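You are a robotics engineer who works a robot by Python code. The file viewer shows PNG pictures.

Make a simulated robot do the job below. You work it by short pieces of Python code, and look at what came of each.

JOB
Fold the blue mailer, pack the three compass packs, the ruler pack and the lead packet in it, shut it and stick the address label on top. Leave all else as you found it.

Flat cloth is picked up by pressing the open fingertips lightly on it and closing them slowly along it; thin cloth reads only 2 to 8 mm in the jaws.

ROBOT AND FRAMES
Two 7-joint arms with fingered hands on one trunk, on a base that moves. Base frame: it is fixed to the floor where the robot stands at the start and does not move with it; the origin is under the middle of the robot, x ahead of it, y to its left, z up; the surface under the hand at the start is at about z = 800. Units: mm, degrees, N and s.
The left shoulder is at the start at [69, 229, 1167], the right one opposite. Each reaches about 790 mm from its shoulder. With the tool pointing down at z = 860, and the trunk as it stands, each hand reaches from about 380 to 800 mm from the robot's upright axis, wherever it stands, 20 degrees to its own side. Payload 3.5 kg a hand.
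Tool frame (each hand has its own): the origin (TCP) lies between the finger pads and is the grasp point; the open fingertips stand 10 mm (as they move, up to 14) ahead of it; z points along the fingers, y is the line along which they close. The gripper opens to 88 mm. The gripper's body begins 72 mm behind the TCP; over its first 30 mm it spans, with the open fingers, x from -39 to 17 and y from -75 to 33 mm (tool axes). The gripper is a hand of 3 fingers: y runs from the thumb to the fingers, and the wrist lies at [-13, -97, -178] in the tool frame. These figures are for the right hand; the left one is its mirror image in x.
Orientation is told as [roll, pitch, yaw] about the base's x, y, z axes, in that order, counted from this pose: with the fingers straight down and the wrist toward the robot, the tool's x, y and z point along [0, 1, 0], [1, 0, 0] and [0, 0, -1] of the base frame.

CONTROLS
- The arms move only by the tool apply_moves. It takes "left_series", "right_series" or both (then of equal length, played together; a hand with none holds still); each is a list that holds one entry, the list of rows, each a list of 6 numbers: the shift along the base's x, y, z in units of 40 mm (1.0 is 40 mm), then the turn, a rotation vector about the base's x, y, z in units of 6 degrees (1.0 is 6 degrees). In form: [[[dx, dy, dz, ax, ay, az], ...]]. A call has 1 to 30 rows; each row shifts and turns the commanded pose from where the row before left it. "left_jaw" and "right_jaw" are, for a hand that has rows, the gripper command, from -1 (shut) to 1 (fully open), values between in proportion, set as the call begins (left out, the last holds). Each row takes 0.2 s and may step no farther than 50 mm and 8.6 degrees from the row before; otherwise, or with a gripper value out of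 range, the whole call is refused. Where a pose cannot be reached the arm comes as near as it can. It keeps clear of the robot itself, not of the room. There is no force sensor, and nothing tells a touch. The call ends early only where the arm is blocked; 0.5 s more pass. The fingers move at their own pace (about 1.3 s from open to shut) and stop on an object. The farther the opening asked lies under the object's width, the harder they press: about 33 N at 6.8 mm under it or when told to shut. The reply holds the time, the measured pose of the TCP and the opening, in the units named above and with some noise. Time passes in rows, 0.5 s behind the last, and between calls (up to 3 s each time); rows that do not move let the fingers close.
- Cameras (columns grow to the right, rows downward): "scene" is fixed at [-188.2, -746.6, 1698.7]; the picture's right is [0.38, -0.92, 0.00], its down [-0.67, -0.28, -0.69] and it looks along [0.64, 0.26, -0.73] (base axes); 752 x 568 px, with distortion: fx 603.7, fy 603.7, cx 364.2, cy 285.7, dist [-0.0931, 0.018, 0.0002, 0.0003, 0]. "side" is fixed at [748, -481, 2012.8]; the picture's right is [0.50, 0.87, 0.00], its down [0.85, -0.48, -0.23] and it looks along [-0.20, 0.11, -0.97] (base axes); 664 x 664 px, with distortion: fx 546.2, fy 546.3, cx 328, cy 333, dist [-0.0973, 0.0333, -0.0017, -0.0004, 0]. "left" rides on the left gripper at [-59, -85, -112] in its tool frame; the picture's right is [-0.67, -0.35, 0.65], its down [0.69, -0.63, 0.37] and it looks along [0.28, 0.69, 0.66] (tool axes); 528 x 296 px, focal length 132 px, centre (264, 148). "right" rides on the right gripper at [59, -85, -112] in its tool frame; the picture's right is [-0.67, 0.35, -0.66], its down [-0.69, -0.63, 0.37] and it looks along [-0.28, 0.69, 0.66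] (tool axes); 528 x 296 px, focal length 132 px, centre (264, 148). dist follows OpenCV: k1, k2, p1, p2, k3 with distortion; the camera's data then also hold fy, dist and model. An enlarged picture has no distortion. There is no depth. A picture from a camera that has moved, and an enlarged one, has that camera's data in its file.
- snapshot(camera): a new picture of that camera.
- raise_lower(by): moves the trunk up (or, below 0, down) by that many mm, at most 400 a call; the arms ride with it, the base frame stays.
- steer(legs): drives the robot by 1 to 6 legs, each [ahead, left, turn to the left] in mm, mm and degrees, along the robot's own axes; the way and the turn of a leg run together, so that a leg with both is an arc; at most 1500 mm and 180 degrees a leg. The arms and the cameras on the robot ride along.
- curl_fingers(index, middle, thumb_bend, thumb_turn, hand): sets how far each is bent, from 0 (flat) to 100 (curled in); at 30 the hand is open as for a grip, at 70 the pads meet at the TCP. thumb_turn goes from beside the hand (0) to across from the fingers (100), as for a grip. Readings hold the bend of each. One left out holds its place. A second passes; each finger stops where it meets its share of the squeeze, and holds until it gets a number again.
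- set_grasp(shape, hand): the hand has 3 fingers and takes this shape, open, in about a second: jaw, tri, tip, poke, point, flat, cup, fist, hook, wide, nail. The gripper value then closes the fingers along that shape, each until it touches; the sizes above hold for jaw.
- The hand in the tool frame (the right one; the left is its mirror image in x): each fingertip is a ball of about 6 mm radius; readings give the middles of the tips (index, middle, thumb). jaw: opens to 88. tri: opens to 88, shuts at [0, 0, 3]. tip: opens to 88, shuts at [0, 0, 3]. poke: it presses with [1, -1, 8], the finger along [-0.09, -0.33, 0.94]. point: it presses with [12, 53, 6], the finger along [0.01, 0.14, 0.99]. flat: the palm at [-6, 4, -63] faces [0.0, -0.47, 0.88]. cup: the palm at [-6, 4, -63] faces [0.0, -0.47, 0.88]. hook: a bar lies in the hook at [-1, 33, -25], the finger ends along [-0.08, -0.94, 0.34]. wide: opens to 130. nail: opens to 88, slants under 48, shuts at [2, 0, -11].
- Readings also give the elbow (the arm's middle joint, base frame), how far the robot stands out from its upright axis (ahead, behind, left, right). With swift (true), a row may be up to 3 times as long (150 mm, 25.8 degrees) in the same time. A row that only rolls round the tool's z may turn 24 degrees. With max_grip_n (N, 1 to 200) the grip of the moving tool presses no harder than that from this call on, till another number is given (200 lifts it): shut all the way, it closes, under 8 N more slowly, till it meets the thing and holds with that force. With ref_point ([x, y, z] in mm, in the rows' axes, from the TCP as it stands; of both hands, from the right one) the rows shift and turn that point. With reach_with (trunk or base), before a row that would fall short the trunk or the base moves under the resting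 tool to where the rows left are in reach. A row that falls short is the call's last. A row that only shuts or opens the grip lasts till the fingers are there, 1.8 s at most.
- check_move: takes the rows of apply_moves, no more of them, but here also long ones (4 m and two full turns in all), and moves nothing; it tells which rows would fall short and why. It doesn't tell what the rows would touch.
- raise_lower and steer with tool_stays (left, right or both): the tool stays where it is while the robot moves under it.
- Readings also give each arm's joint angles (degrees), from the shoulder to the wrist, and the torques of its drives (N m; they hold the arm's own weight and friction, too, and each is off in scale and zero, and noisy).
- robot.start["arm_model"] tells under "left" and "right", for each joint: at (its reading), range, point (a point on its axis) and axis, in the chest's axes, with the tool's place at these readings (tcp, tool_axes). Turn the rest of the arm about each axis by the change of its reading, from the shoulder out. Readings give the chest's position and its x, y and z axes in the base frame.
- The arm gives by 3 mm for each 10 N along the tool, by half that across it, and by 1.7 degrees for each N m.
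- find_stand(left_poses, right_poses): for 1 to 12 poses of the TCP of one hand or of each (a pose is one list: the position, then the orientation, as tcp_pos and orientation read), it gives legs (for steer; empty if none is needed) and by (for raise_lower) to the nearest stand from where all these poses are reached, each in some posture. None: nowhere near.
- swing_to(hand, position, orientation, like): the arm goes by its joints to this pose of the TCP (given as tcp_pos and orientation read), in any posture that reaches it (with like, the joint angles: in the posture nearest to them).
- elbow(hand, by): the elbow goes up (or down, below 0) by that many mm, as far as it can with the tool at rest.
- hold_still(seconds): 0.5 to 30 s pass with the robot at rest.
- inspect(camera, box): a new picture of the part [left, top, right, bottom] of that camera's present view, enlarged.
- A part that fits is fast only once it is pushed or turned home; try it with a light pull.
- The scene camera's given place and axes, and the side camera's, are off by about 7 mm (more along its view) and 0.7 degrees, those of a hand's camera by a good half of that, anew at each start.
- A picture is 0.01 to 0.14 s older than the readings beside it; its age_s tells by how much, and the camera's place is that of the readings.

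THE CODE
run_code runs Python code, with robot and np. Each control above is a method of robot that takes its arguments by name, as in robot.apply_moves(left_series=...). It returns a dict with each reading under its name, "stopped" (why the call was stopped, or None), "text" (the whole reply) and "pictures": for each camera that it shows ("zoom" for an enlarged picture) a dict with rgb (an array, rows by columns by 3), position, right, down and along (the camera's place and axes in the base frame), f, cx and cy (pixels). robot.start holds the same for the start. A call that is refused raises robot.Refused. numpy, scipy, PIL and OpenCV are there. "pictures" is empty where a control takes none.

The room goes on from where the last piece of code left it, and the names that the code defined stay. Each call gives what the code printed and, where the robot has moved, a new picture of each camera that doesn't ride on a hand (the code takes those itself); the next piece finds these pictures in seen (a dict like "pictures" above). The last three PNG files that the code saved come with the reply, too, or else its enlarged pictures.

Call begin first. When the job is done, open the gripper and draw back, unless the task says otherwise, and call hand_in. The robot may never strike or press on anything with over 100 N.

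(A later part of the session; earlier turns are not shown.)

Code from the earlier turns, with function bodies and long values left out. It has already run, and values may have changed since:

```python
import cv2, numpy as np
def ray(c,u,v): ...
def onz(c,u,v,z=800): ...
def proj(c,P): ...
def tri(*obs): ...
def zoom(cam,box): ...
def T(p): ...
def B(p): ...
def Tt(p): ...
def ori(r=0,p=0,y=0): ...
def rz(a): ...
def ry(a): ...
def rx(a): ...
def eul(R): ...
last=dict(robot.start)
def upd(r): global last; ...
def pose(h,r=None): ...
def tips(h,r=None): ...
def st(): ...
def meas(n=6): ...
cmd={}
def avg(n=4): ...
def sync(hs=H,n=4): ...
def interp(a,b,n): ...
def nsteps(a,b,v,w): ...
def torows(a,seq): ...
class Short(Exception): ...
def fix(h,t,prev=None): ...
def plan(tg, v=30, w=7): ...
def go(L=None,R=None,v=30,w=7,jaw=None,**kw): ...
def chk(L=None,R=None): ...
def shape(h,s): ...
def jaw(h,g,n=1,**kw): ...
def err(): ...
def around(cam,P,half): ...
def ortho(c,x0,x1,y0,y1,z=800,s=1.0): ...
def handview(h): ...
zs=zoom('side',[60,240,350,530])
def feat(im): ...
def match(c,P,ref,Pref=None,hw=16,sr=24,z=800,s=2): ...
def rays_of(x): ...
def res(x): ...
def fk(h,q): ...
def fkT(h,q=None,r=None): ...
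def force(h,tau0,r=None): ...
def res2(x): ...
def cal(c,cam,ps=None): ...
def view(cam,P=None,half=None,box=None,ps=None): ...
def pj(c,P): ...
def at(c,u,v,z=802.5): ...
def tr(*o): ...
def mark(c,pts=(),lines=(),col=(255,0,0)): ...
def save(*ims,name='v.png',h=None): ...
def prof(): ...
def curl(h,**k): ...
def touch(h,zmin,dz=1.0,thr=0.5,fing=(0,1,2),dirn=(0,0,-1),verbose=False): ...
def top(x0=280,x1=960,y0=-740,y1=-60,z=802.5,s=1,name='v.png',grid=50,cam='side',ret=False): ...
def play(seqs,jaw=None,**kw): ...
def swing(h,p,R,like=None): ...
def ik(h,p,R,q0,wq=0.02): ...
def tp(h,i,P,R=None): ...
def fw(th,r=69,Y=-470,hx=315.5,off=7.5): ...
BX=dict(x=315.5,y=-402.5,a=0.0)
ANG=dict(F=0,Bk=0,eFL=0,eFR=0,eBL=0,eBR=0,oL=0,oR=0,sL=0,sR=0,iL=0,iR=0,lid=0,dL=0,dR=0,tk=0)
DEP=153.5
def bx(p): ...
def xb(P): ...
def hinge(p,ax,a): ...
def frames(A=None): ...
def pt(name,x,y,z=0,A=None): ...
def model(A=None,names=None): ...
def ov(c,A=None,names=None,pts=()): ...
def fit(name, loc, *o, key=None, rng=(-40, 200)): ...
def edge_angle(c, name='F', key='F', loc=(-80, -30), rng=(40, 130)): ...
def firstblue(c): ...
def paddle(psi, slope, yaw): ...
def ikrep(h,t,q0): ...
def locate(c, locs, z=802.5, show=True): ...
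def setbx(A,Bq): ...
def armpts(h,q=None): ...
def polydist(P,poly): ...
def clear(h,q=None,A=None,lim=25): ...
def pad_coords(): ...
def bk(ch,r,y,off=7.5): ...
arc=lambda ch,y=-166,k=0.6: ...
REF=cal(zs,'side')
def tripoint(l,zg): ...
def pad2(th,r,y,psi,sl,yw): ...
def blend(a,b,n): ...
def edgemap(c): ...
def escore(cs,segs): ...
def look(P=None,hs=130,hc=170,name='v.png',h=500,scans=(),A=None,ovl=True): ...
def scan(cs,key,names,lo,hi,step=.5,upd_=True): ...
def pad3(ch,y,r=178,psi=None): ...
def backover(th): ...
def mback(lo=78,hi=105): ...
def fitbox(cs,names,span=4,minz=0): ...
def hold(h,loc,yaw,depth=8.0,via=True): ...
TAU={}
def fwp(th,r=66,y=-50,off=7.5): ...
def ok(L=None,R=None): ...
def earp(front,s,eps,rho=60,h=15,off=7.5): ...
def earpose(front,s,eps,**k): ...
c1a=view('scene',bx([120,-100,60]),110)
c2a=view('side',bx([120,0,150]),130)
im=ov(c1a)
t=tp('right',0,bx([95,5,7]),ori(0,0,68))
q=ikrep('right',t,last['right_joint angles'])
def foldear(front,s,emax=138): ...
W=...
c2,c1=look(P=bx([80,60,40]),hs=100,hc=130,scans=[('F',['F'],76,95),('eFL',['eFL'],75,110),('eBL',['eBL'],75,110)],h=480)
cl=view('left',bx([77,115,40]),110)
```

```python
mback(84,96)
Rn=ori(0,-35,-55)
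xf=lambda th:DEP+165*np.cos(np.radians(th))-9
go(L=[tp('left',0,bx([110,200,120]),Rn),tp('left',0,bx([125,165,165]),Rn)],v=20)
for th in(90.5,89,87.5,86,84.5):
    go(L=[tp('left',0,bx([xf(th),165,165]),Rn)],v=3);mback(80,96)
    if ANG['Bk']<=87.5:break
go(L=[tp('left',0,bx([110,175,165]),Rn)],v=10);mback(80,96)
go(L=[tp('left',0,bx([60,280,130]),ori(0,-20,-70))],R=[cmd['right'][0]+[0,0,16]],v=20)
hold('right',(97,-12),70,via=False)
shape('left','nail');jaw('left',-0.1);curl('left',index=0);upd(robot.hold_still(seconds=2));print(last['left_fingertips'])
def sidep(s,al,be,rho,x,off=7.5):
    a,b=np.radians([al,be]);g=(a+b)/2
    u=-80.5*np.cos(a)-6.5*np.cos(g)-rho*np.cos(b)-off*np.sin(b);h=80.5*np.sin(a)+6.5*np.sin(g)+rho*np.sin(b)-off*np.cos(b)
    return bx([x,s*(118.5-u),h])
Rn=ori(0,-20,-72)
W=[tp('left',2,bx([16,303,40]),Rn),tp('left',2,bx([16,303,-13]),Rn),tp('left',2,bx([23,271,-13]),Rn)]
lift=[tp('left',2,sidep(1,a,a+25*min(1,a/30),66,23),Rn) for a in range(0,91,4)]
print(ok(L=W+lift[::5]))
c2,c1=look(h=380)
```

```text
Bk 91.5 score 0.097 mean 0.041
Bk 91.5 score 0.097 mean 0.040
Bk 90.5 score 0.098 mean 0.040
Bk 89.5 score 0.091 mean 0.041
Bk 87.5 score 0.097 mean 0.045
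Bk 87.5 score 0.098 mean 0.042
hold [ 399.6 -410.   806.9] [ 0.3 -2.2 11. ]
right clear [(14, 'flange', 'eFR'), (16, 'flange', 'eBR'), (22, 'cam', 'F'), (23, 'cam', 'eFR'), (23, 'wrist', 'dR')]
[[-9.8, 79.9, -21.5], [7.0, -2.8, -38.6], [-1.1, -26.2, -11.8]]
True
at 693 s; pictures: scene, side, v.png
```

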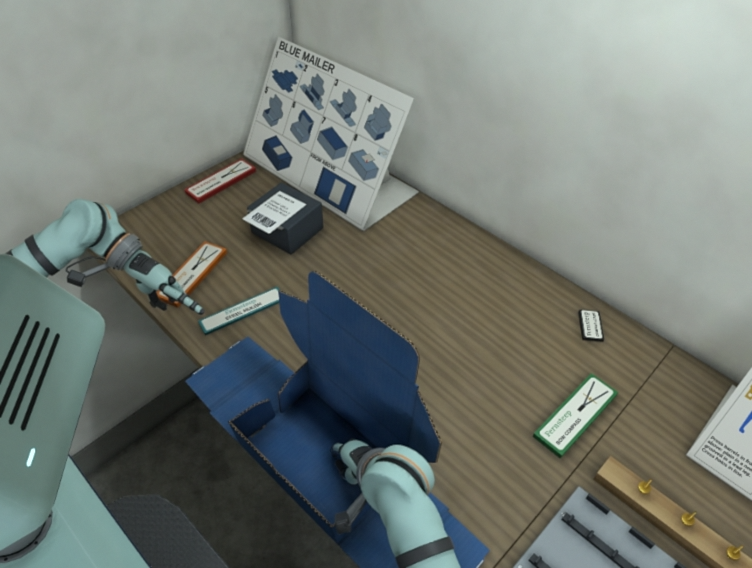

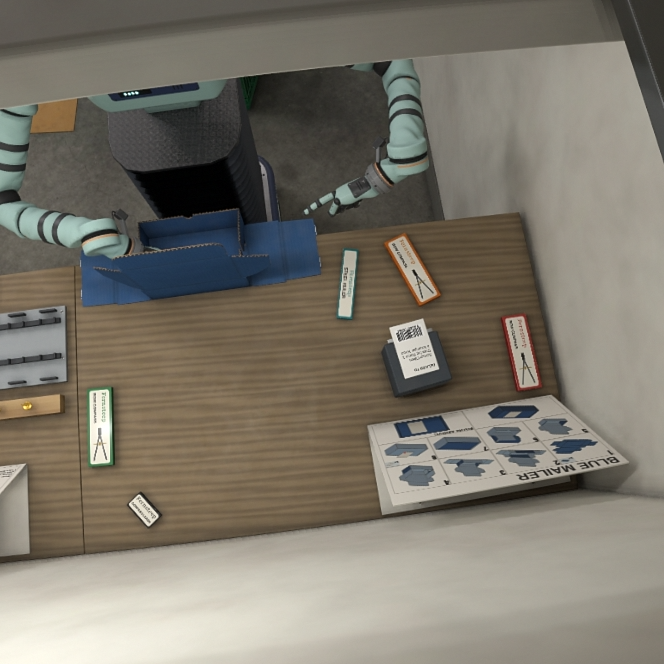

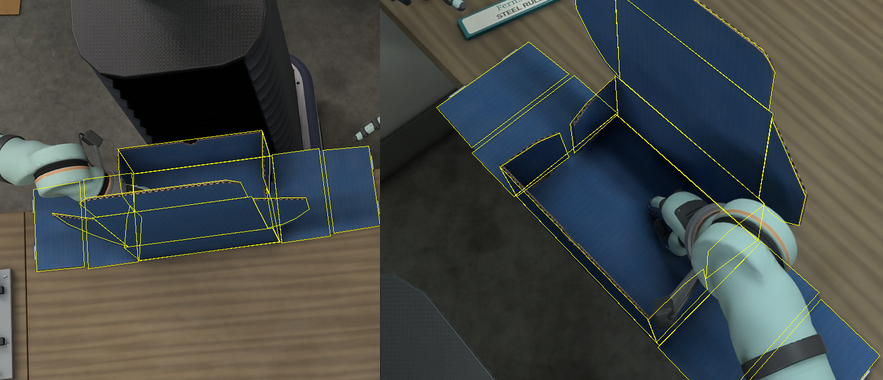

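```python
go(L=W[:1],v=20);sync(['left'],1);go(L=W[1:],v=8);print(xb(tips('left')[2]));clear('left')
ca=view('left',tips('left')[2],80)
go(L=lift[1:13],v=8);print(xb(tips('left')[2]))
cb=view('left',tips('left')[2],80);save(ca,cb,name='a.png')
ANG.update(oL=48,sL=12,iL=12)
c2,c1=look(P=bx([80,150,60]),hs=90,hc=120,scans=[('oL',['oL'],30,65)],h=420)
```

```text
[ 22.4 271.4 -14.8]
left clear []
[ 24.6 202.  124.2]
oL 55.0 score 0.088 mean 0.049
at 704 s; pictures: scene, side, a.png, v.png
```

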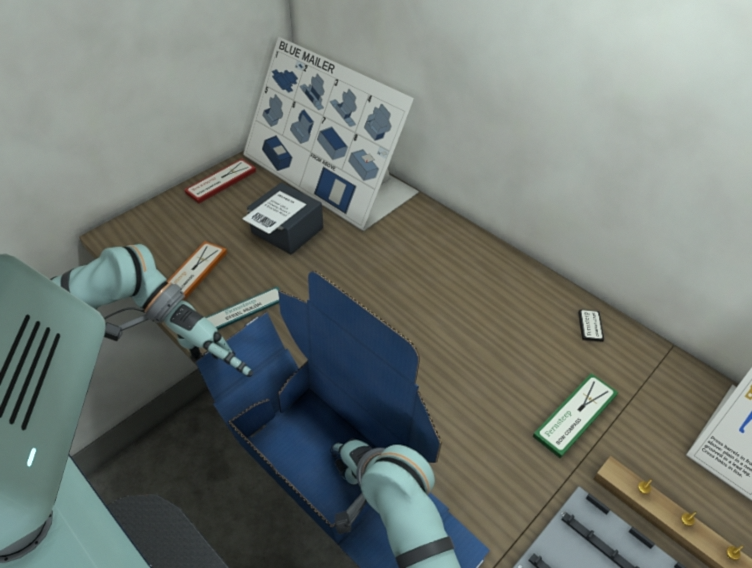

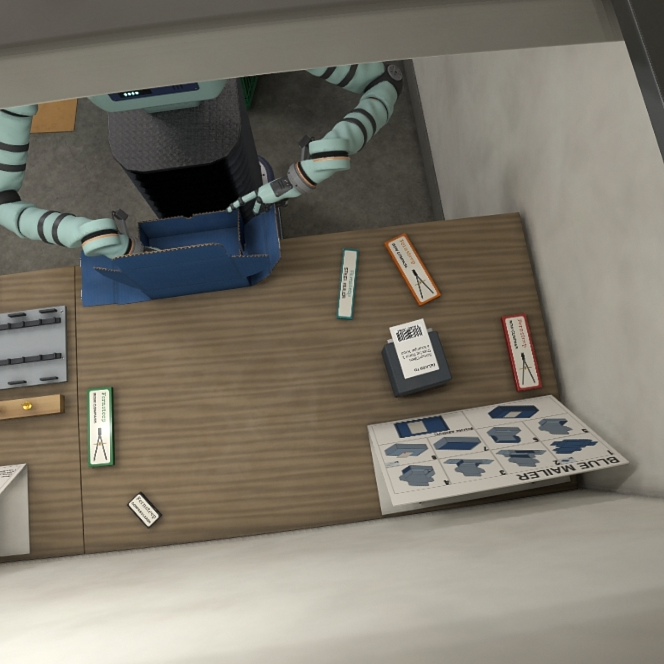

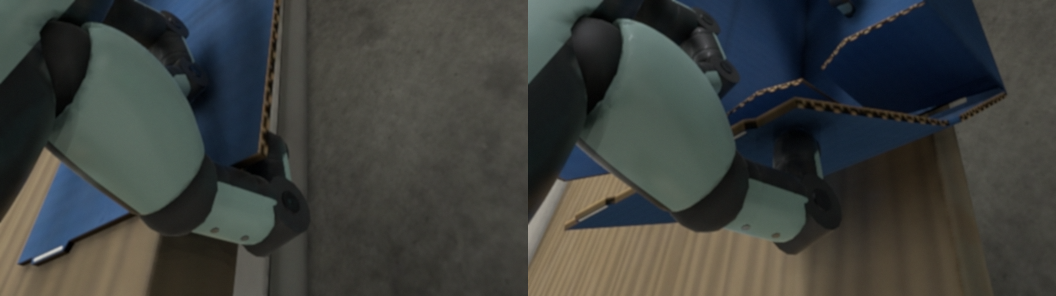

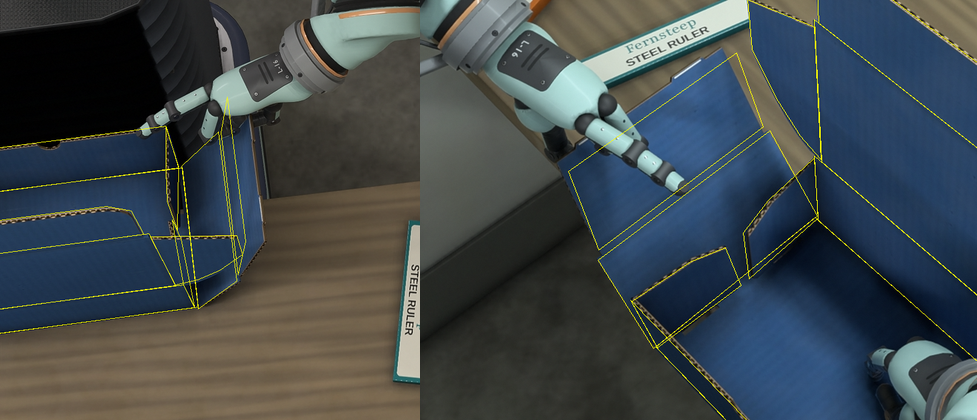

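```python
go(L=[tp('left',2,sidep(1,a,a+12,66,23+(a-56)*0.5),Rn) for a in range(60,91,5)],v=8)
ANG.update(oL=90,sL=6,iL=6)
c2,c1=look(P=bx([80,110,80]),hs=90,hc=120,h=420,name='a.png')
go(L=[tp('left',2,sidep(1,90,b,66,40),Rn) for b in range(108,151,6)],v=7);print(force('right',TAU['right']))
ANG.update(oL=90,sL=30,iL=30)
c2,c1=look(P=bx([80,110,80]),hs=90,hc=120,h=420,name='b.png')
go(L=[tp('left',2,sidep(1,90,b,66,40),Rn) for b in range(140,101,-10)]+[tp('left',2,sidep(1,a,a+12,66,40),Rn) for a in range(84,35,-6)],v=12)
ANG.update(oL=52,sL=5,iL=5)
c2,c1=look(P=bx([80,150,70]),hs=90,hc=120,h=420,scans=[('oL',['oL'],35,75),('iL',['iL'],-10,50)],name='c.png')
```

```text
[-1.1 -0.8 11.7]
oL 39.0 score 0.084 mean 0.050
iL 13.5 score 0.096 mean 0.046
at 717 s; pictures: scene, side, a.png, b.png, c.png
```

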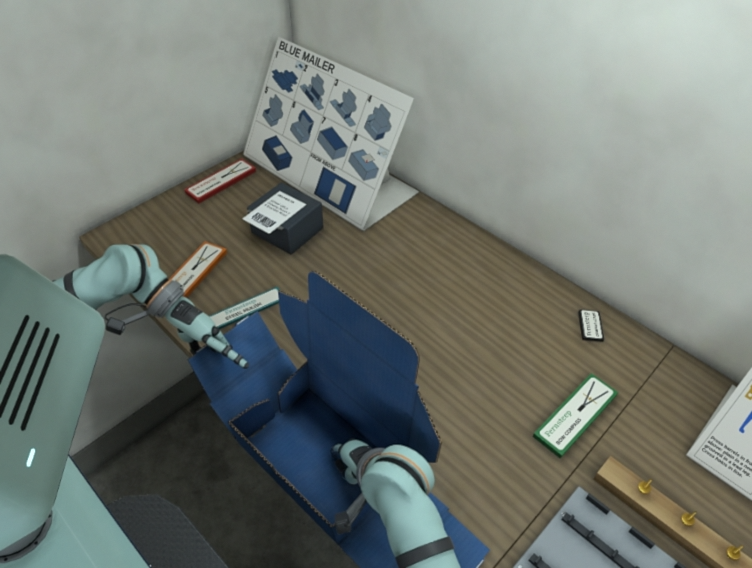

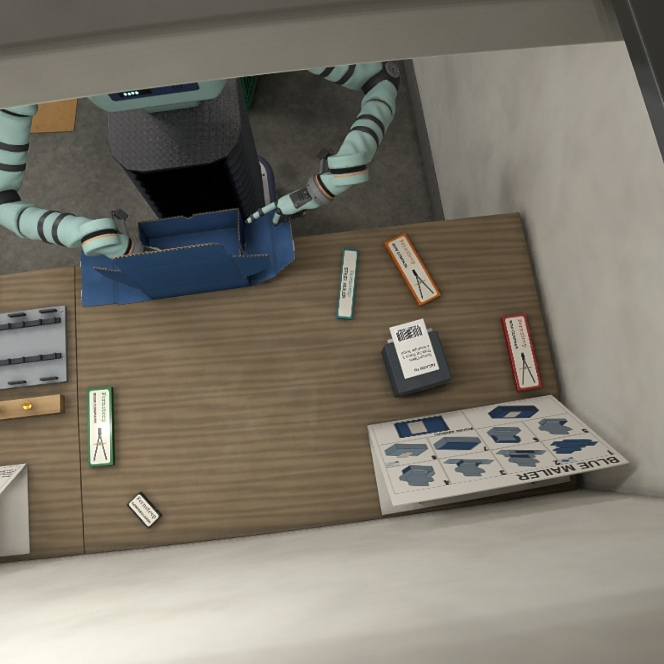

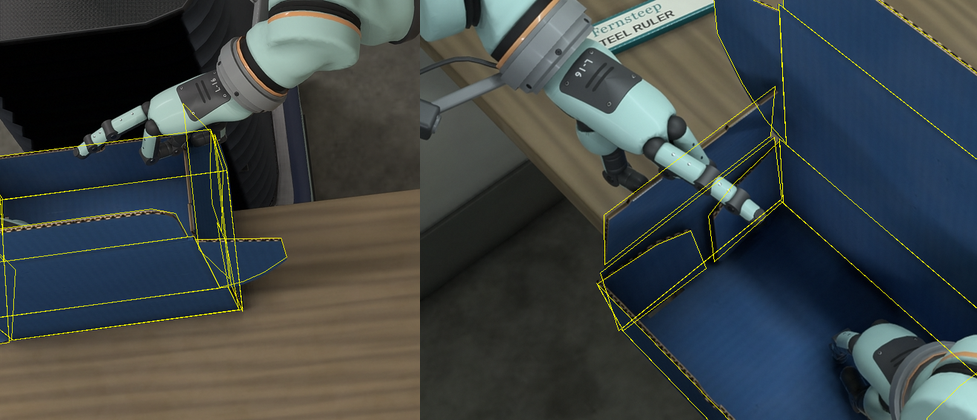

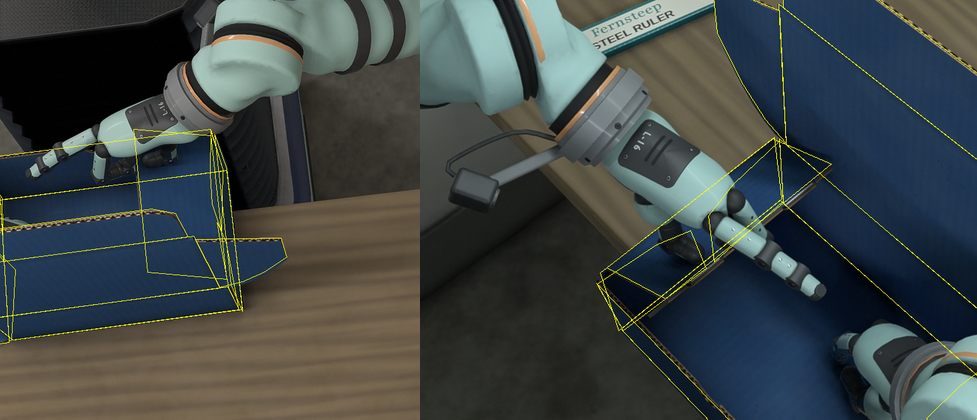

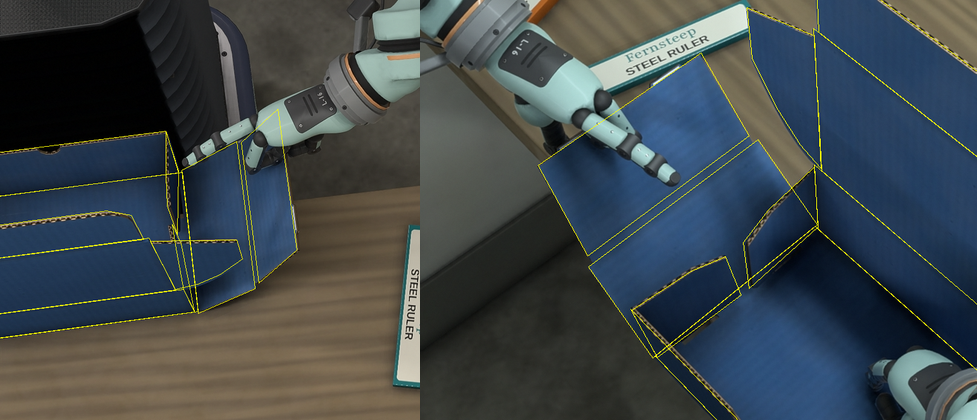

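```python
go(L=[cmd['left'][0]+[0,45,-5],cmd['left'][0]+[20,90,10]],v=15)
shape('left','jaw');gw=lambda w:float(np.clip(w/44-1,-1,1))
jaw('left',gw(40));print(last['left_fingertips'],last['left_grip_width'])
def rollpose(s,al,be,rho,w,pitch,x=68,off=7.5):
    R=ori(0,pitch,-s*90+BX['a']);return (sidep(s,al,be,rho,x,off)-R@[2*s,w/2+6,3],R)
t=rollpose(1,30,46,60,40,-40)
W=[(t[0]+[0,45,0],t[1]),t]
PA=[rollpose(1,a,a+16-4*(a-30)/60,60,40,-40+20*(a-30)/60) for a in range(34,91,4)]
PB=[rollpose(1,90,b,60,70,min(0,-20+20*(b-102)/60)) for b in range(108,181,6)]
assert ok(L=W+PA[::4]+PB[::4]+[rollpose(1,90,230,58,45,0),rollpose(1,90,268,55,10,0)])
go(L=W,v=15);clear('left')
go(L=PA,v=8)
go(L=[rollpose(1,90,102,60,70,-20)],jaw={'left':gw(70)},v=5)
go(L=PB,v=7);print(force('right',TAU['right']),[xb(p) for p in tips('left')])
ANG.update(oL=90,sL=45,iL=45)
c2,c1=look(P=bx([80,90,80]),hs=80,hc=110,h=460)
```

```text
[[-4.2, 24.8, 3.1], [9.5, 25.8, 3.3], [-0.5, -25.8, 2.5]] 38.7
left clear []
[-0.9  0.8 11.1] [array([62.5, 52.7, 91.2]), array([76.1, 52.9, 91.8]), array([ 67.5, 135.1,  93. ])]
at 735 s; pictures: scene, side, v.png
```

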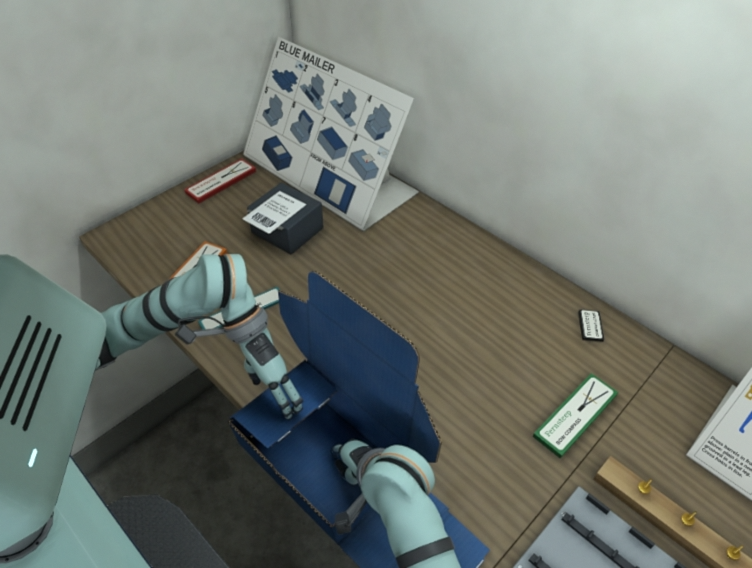

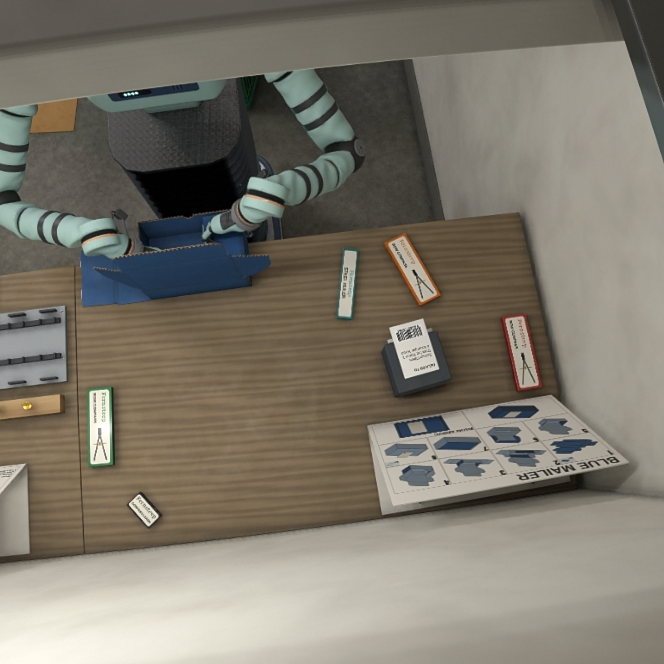

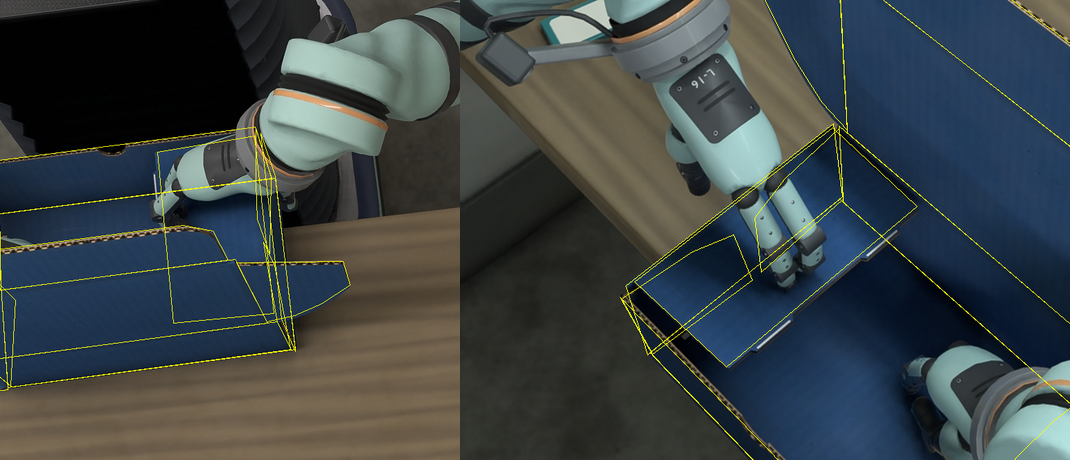

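```python
def rolldown(s,bs,x=68):
    h='left' if s>0 else 'right';k='L' if s>0 else 'R'
    for b in bs:
        rho=60-5*np.clip((b-200)/55,0,1);u=118.5-s*xb(sidep(s,90,b,rho,x))[1];w=u-4.5+1.0
        go(**{k:[rollpose(s,90,b,rho,w,0,x)]},jaw={h:gw(w)},v=5,max_grip_n=15)
        print(b,'w %.1f'%w,last[h+'_grip_width'],[xb(p)[1:] for p in tips(h)[[0,2]]])
go(L=[rollpose(1,90,b,60,70,0) for b in(186,192,198)],v=6)
rolldown(1,[206,216,224,231,238,244,250])
ANG.update(sL=80,iL=80)
c2,c1=look(P=bx([80,100,40]),hs=70,hc=85,h=460)
```

```text
206 w 58.7 58.5 [array([55.9, 64.4]), array([127.8,  66.2])]
216 w 54.1 42.9 [array([70.9, 56.1]), array([124. ,  57.1])]
224 w 49.3 49.0 [array([66.1, 47.3]), array([127. ,  48.1])]
231 w 44.4 40.9 [array([74. , 42.2]), array([126.4,  43.5])]
238 w 39.1 39.2 [array([77.6, 39.3]), array([127.5,  40.4])]
244 w 34.1 34.7 [array([83.1, 33.2]), array([125.7,  34.6])]
250 w 28.9 27.0 [array([90.8, 31.5]), array([124.2,  32.2])]
at 743 s; pictures: scene, side, v.png
```

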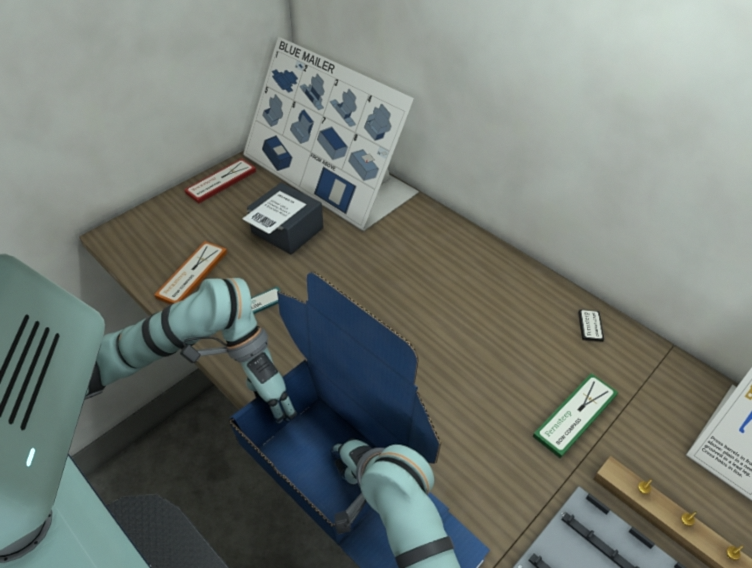

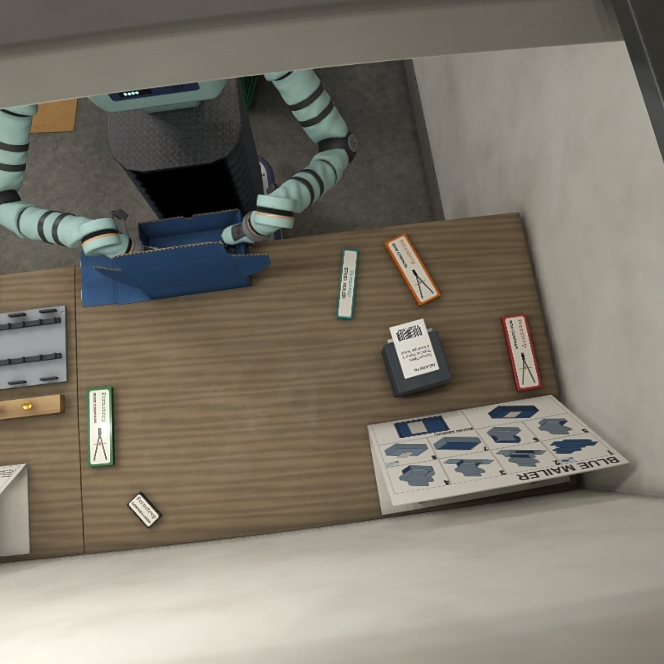

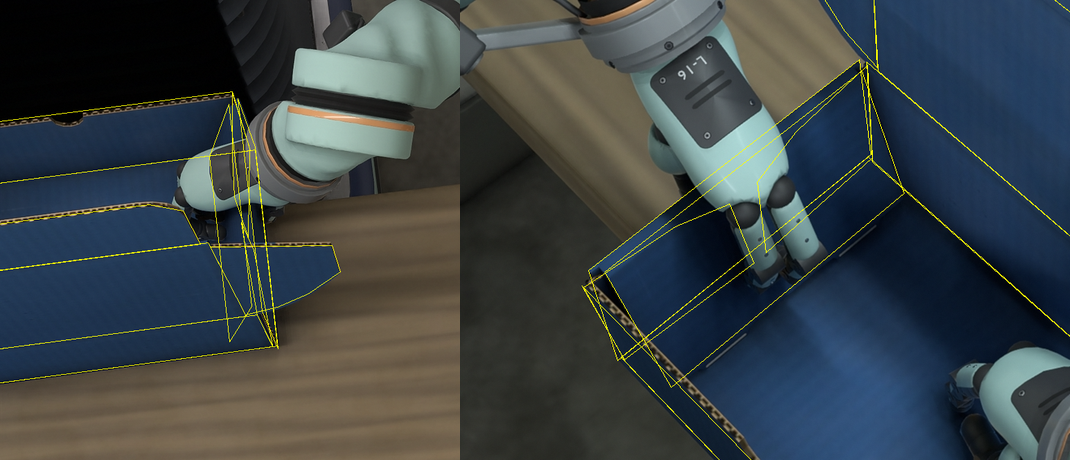

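```python
def squeeze(s,ws,x=68,hh=32,F=25):
    h='left' if s>0 else 'right';k='L' if s>0 else 'R';R=ori(0,0,-s*90+BX['a'])
    for w in ws:
        yc=126-6-max(w,9.5)/2
        go(**{k:[(bx([x,s*yc,hh+3]),R)]},jaw={h:gw(w)},v=4,max_grip_n=F)
        print('w',w,last[h+'_grip_width'],[xb(p)[1:] for p in tips(h)])
squeeze(1,[22,17,12,4])
upd(robot.hold_still(seconds=1));print(last['left_grip_width'],last['left_fingertips'])
ANG.update(sL=90,iL=90)
c2,c1=look(P=bx([80,100,40]),hs=70,hc=85,h=460,ovl=False)
cr=view('right',bx([77,112,10]),70);save(cr,name='a.png',h=400)
```

```text
w 22 22.6 [array([92.1, 31. ]), array([92.1, 31.9]), array([123.6,  31.5])]
w 17 19.6 [array([95.2, 32.2]), array([95. , 33.2]), array([125.7,  32.8])]
w 12 17.9 [array([96.2, 33.1]), array([95.4, 32.4]), array([125.5,  33. ])]
w 4 16.9 [array([97.8, 31.8]), array([96.6, 33.3]), array([124.2,  31.7])]
14.8 [[-8.6, 9.0, 1.8], [9.0, 10.3, 0.9], [-1.3, -11.1, 0.7]]
at 747 s; pictures: scene, side, v.png, a.png
```

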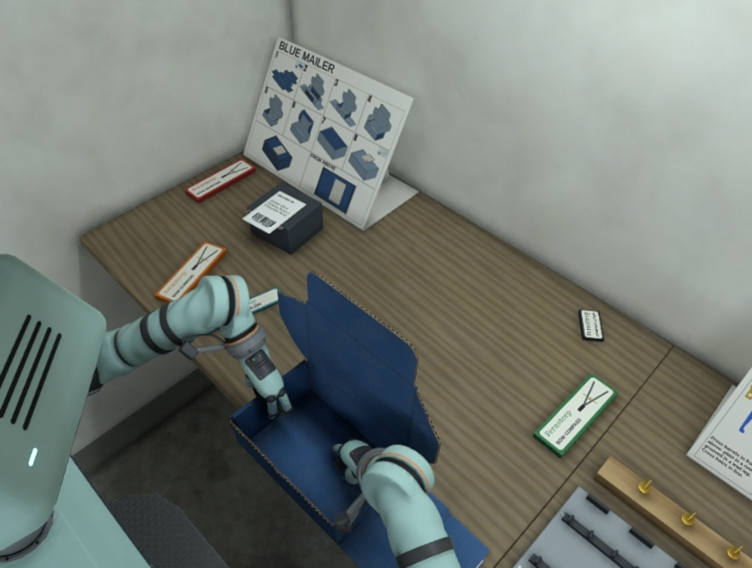

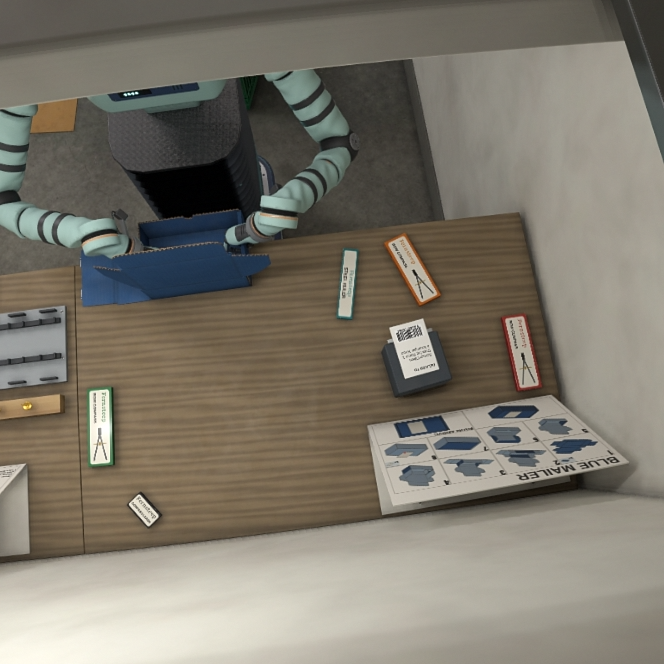

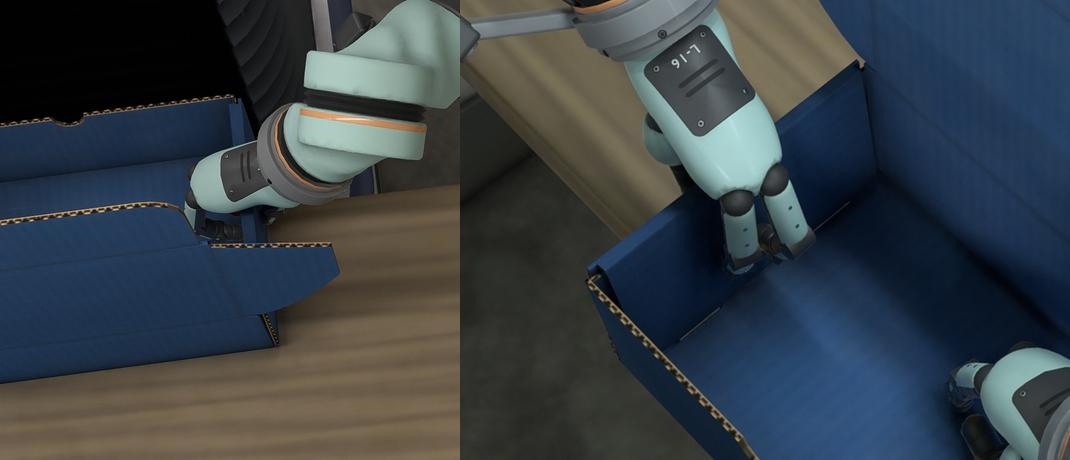

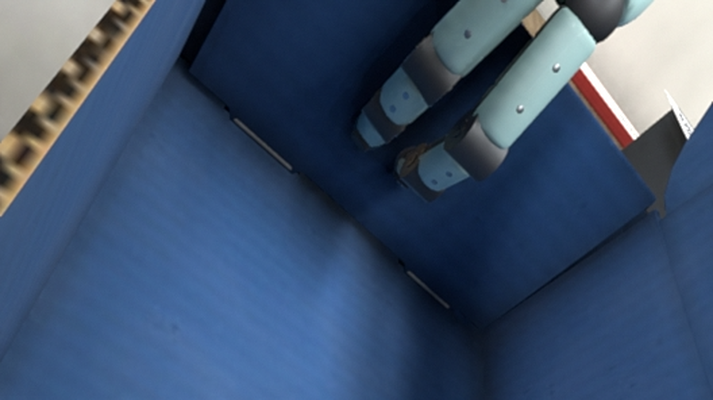

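```python
jaw('left',-1,n=4,max_grip_n=30);print(last['left_grip_width'],last['left_fingertips'])
ca=view('right',bx([77,112,10]),55)
jaw('left',gw(22),n=3);jaw('left',gw(45),n=2);print(last['left_grip_width'])
cb=view('right',bx([77,112,10]),55)
go(L=[cmd['left'][0]+[0,0,80],cmd['left'][0]+[-20,110,120]],v=20)
save(ca,cb,name='a.png',h=340)
c2,c1=look(P=bx([80,90,40]),hs=70,hc=85,h=460,scans=[('F',['F'],76,95)],ovl=False)
```

```text
9.8 [[-4.8, 6.8, 2.3], [8.8, 8.2, 1.2], [0.0, -7.9, -0.1]]
43.7
F 86.0 score 0.089 mean 0.034
at 754 s; pictures: scene, side, a.png, v.png
```

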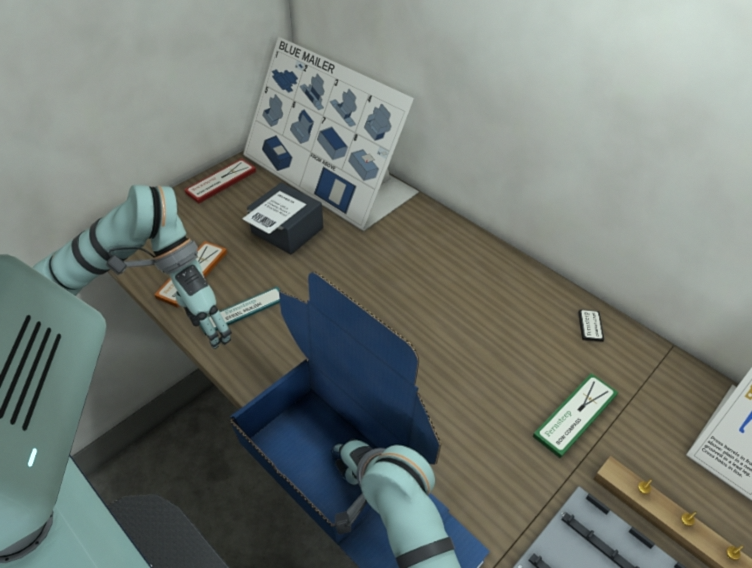

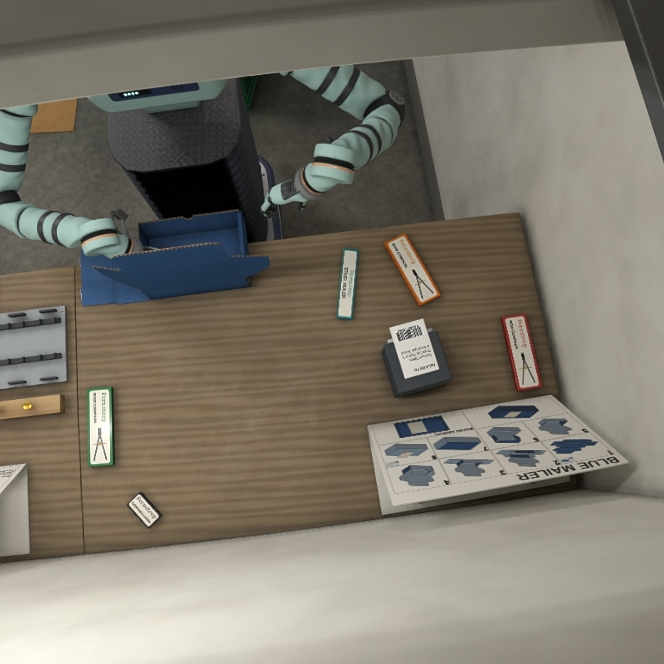

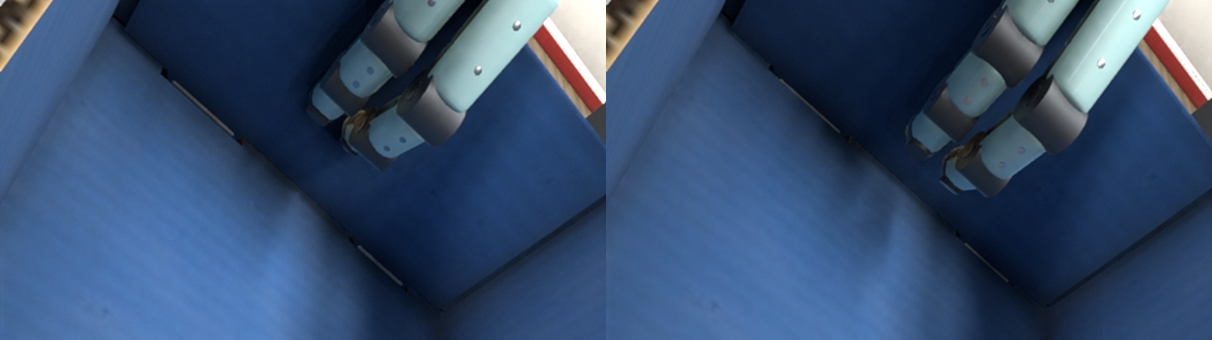

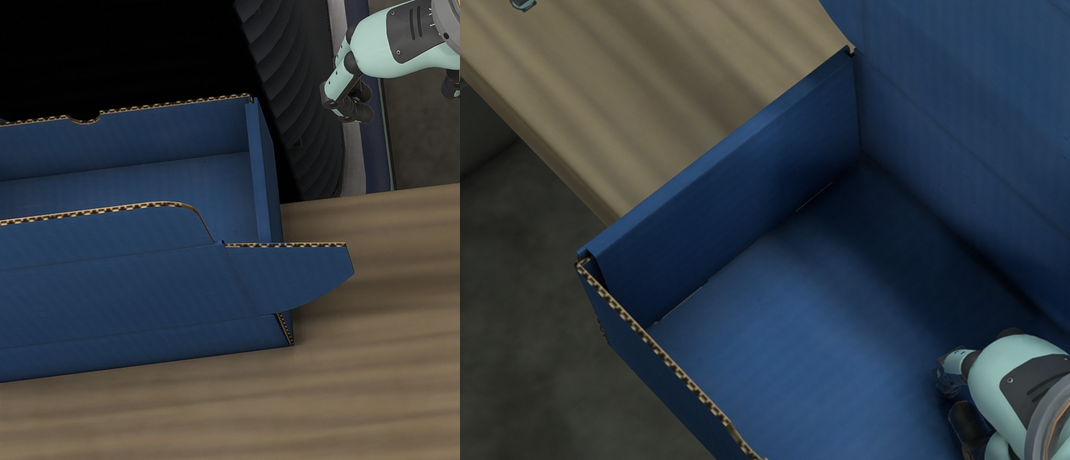

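```python
go(R=[cmd['right'][0]+[0,0,20],tp('right',0,bx([88,-12,120]),ori(0,0,70)),tp('right',0,bx([70,-215,130]),ori(0,-20,60))],v=20)
shape('left','point')
hold('left',(97,5),-70)
Rn=ori(0,-35,50)
go(R=[tp('right',0,bx([105,-175,160]),Rn)],v=20)
go(R=[tp('right',0,bx([178,-166,165]),Rn)],v=5);print(force('left',TAU['left']))
go(R=[tp('right',0,bx([105,-175,160]),Rn)],v=9)
c2,c1=mback(78,96);scan([c2,c1],'lid',['tk','dL'],-10,5);scan([c2,c1],'dR',['dR'],-20,30);fitbox([c2,c1],['iR','oR'],span=2);save(ov(c2),ov(c1),h=440)
```

```text
hold [ 398.2 -394.3  807.3] [-1.1  2.8 12. ]
left clear [(1, 'flange', 'iL'), (1, 'flange', 'oL'), (14, 'flange', 'eBL'), (15, 'flange', 'eFL'), (18, 'cam', 'oL')]
[ 0.2 -0.6 12.7]
Bk 83.0 score 0.085 mean 0.044
lid 0.5 score 0.096 mean 0.036
dR 0.0 score 0.081 mean 0.036
{'x': 300.9, 'y': -402.7, 'a': 0.5} score 0.060
at 775 s; pictures: scene, side, v.png
```

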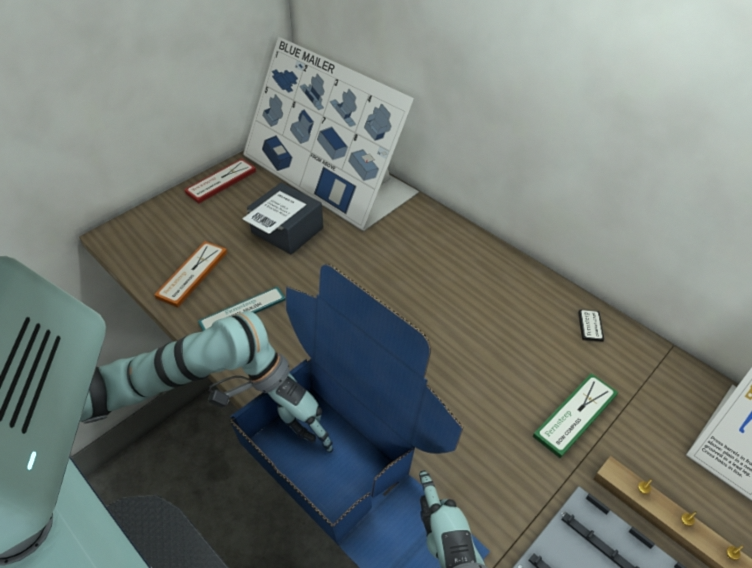

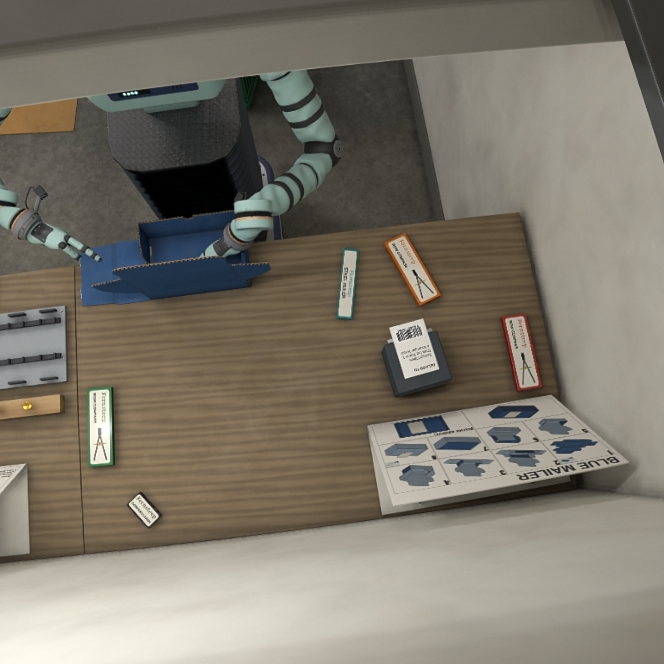

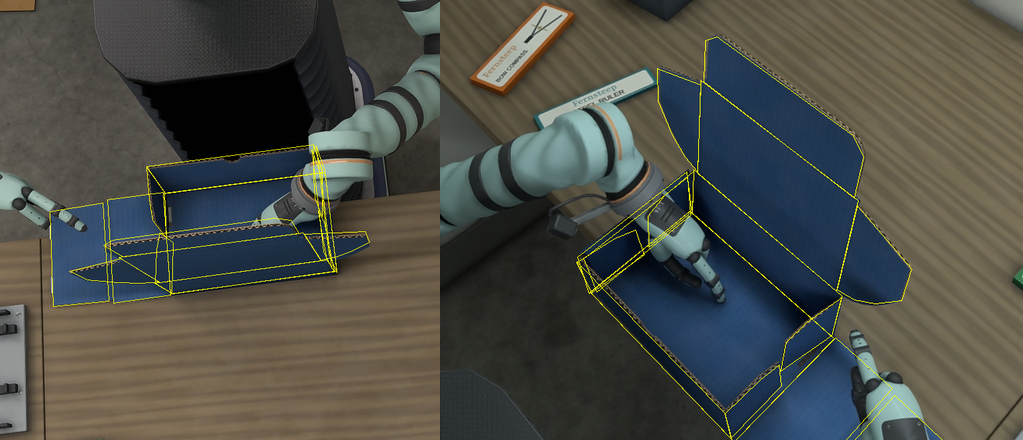

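```python
go(R=[tp('right',0,bx([60,-280,140]),ori(0,-20,70))],v=25)
c=view('side',bx([77,-220,0]),70);locate(c,[(DEP-5,-283),(DEP+2,-199),(117,-285),(5,-283)]) if False else None
ref=cal(zs,'side')
for l in [(DEP-5,-283),(DEP+2,-199),(117,-285)]:
    m=match(c,bx([*l,1]),REF,np.array([465.2+l[0]+0.002*l[1],-402.0+l[1]-0.002*l[0],802.5]),hw=14,sr=10);print(l,m and (round(float(m[0]),2),m[1]-bx([*l,1])))
shape('right','nail');jaw('right',-0.1,max_grip_n=200);curl('right',index=0);upd(robot.hold_still(seconds=2));print(last['right_fingertips'])
save(ov(c),h=400)
```

```text
(148.5, -283) (1.0, array([-0.5, -0.9, -2.5]))
(155.5, -199) (0.9, array([ 0.4, -0.9, -2.5]))
(117, -285) (1.0, array([-0.8, -0.9, -2.5]))
[[9.4, 81.8, -21.8], [-8.3, -3.5, -39.9], [-0.1, -25.8, -11.7]]
at 782 s; pictures: scene, side, v.png
```

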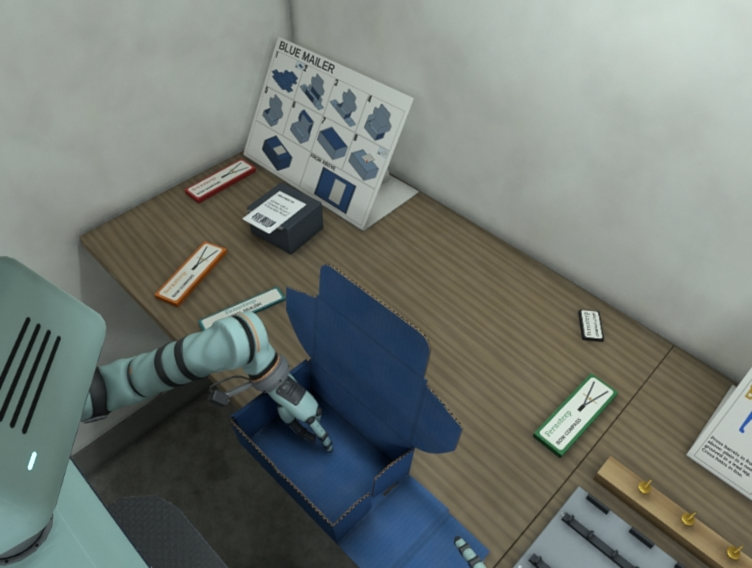

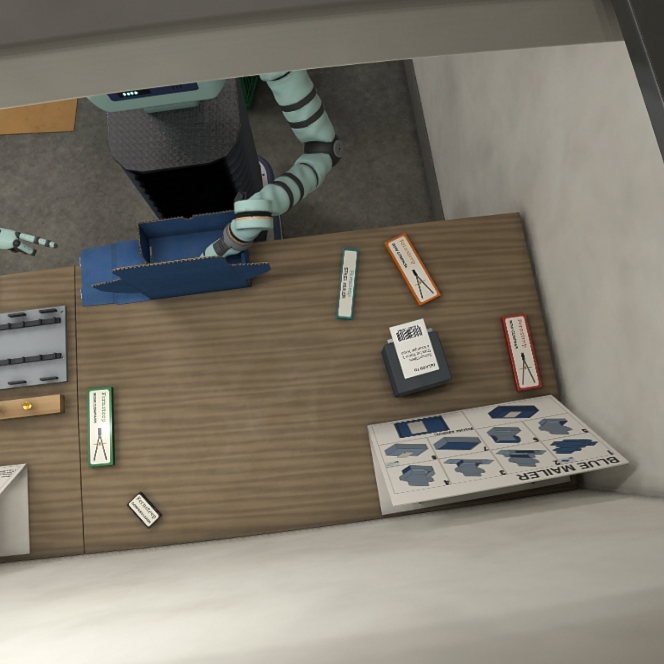

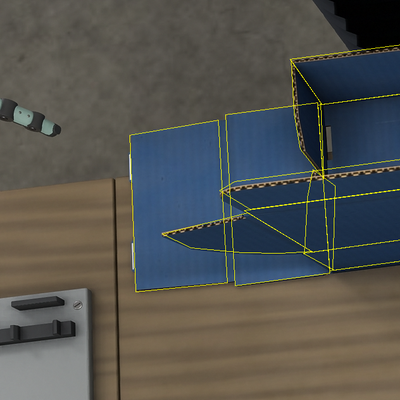

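```python
Rn=ori(0,-20,72)
W=[tp('right',2,bx([16,-303,40]),Rn),tp('right',2,bx([16,-303,-13]),Rn),tp('right',2,bx([23,-271,-13]),Rn)]
lift=[tp('right',2,sidep(-1,a,a+12*min(1,a/30),66,23+max(0,a-56)*0.5),Rn) for a in range(2,91,4)]
assert ok(R=W+lift[::5])
go(R=W[:1],v=20);sync(['right'],1);go(R=W[1:],v=8);print(xb(tips('right')[2]));clear('right')
go(R=lift[:16],v=8)
ANG.update(oR=62,sR=6,iR=6)
c2,c1=look(P=bx([80,-130,60]),hs=90,hc=120,h=400,name='a.png')
go(R=lift[16:],v=7)
go(R=[tp('right',2,sidep(-1,90,b,66,40),Rn) for b in range(108,151,6)],v=7);print(force('left',TAU['left']))
ANG.update(oR=90,sR=30,iR=30)
c2,c1=look(P=bx([80,-110,80]),hs=90,hc=120,h=400,name='b.png')
go(R=[tp('right',2,sidep(-1,90,b,66,40),Rn) for b in range(140,101,-10)]+[tp('right',2,sidep(-1,a,a+12,66,40),Rn) for a in range(84,35,-6)],v=12)
ANG.update(oR=39,sR=5,iR=13)
c2,c1=look(P=bx([80,-150,70]),hs=90,hc=120,h=400,scans=[('oR',['oR'],30,60),('iR',['iR'],-10,40)],name='c.png')
```

```text
[  22.4 -270.8  -12.6]
right clear []
[ 1.6 -3.6 11.6]
oR 30.5 score 0.111 mean 0.045
iR -10.0 score 0.048 mean 0.031
at 807 s; pictures: scene, side, a.png, b.png, c.png
```

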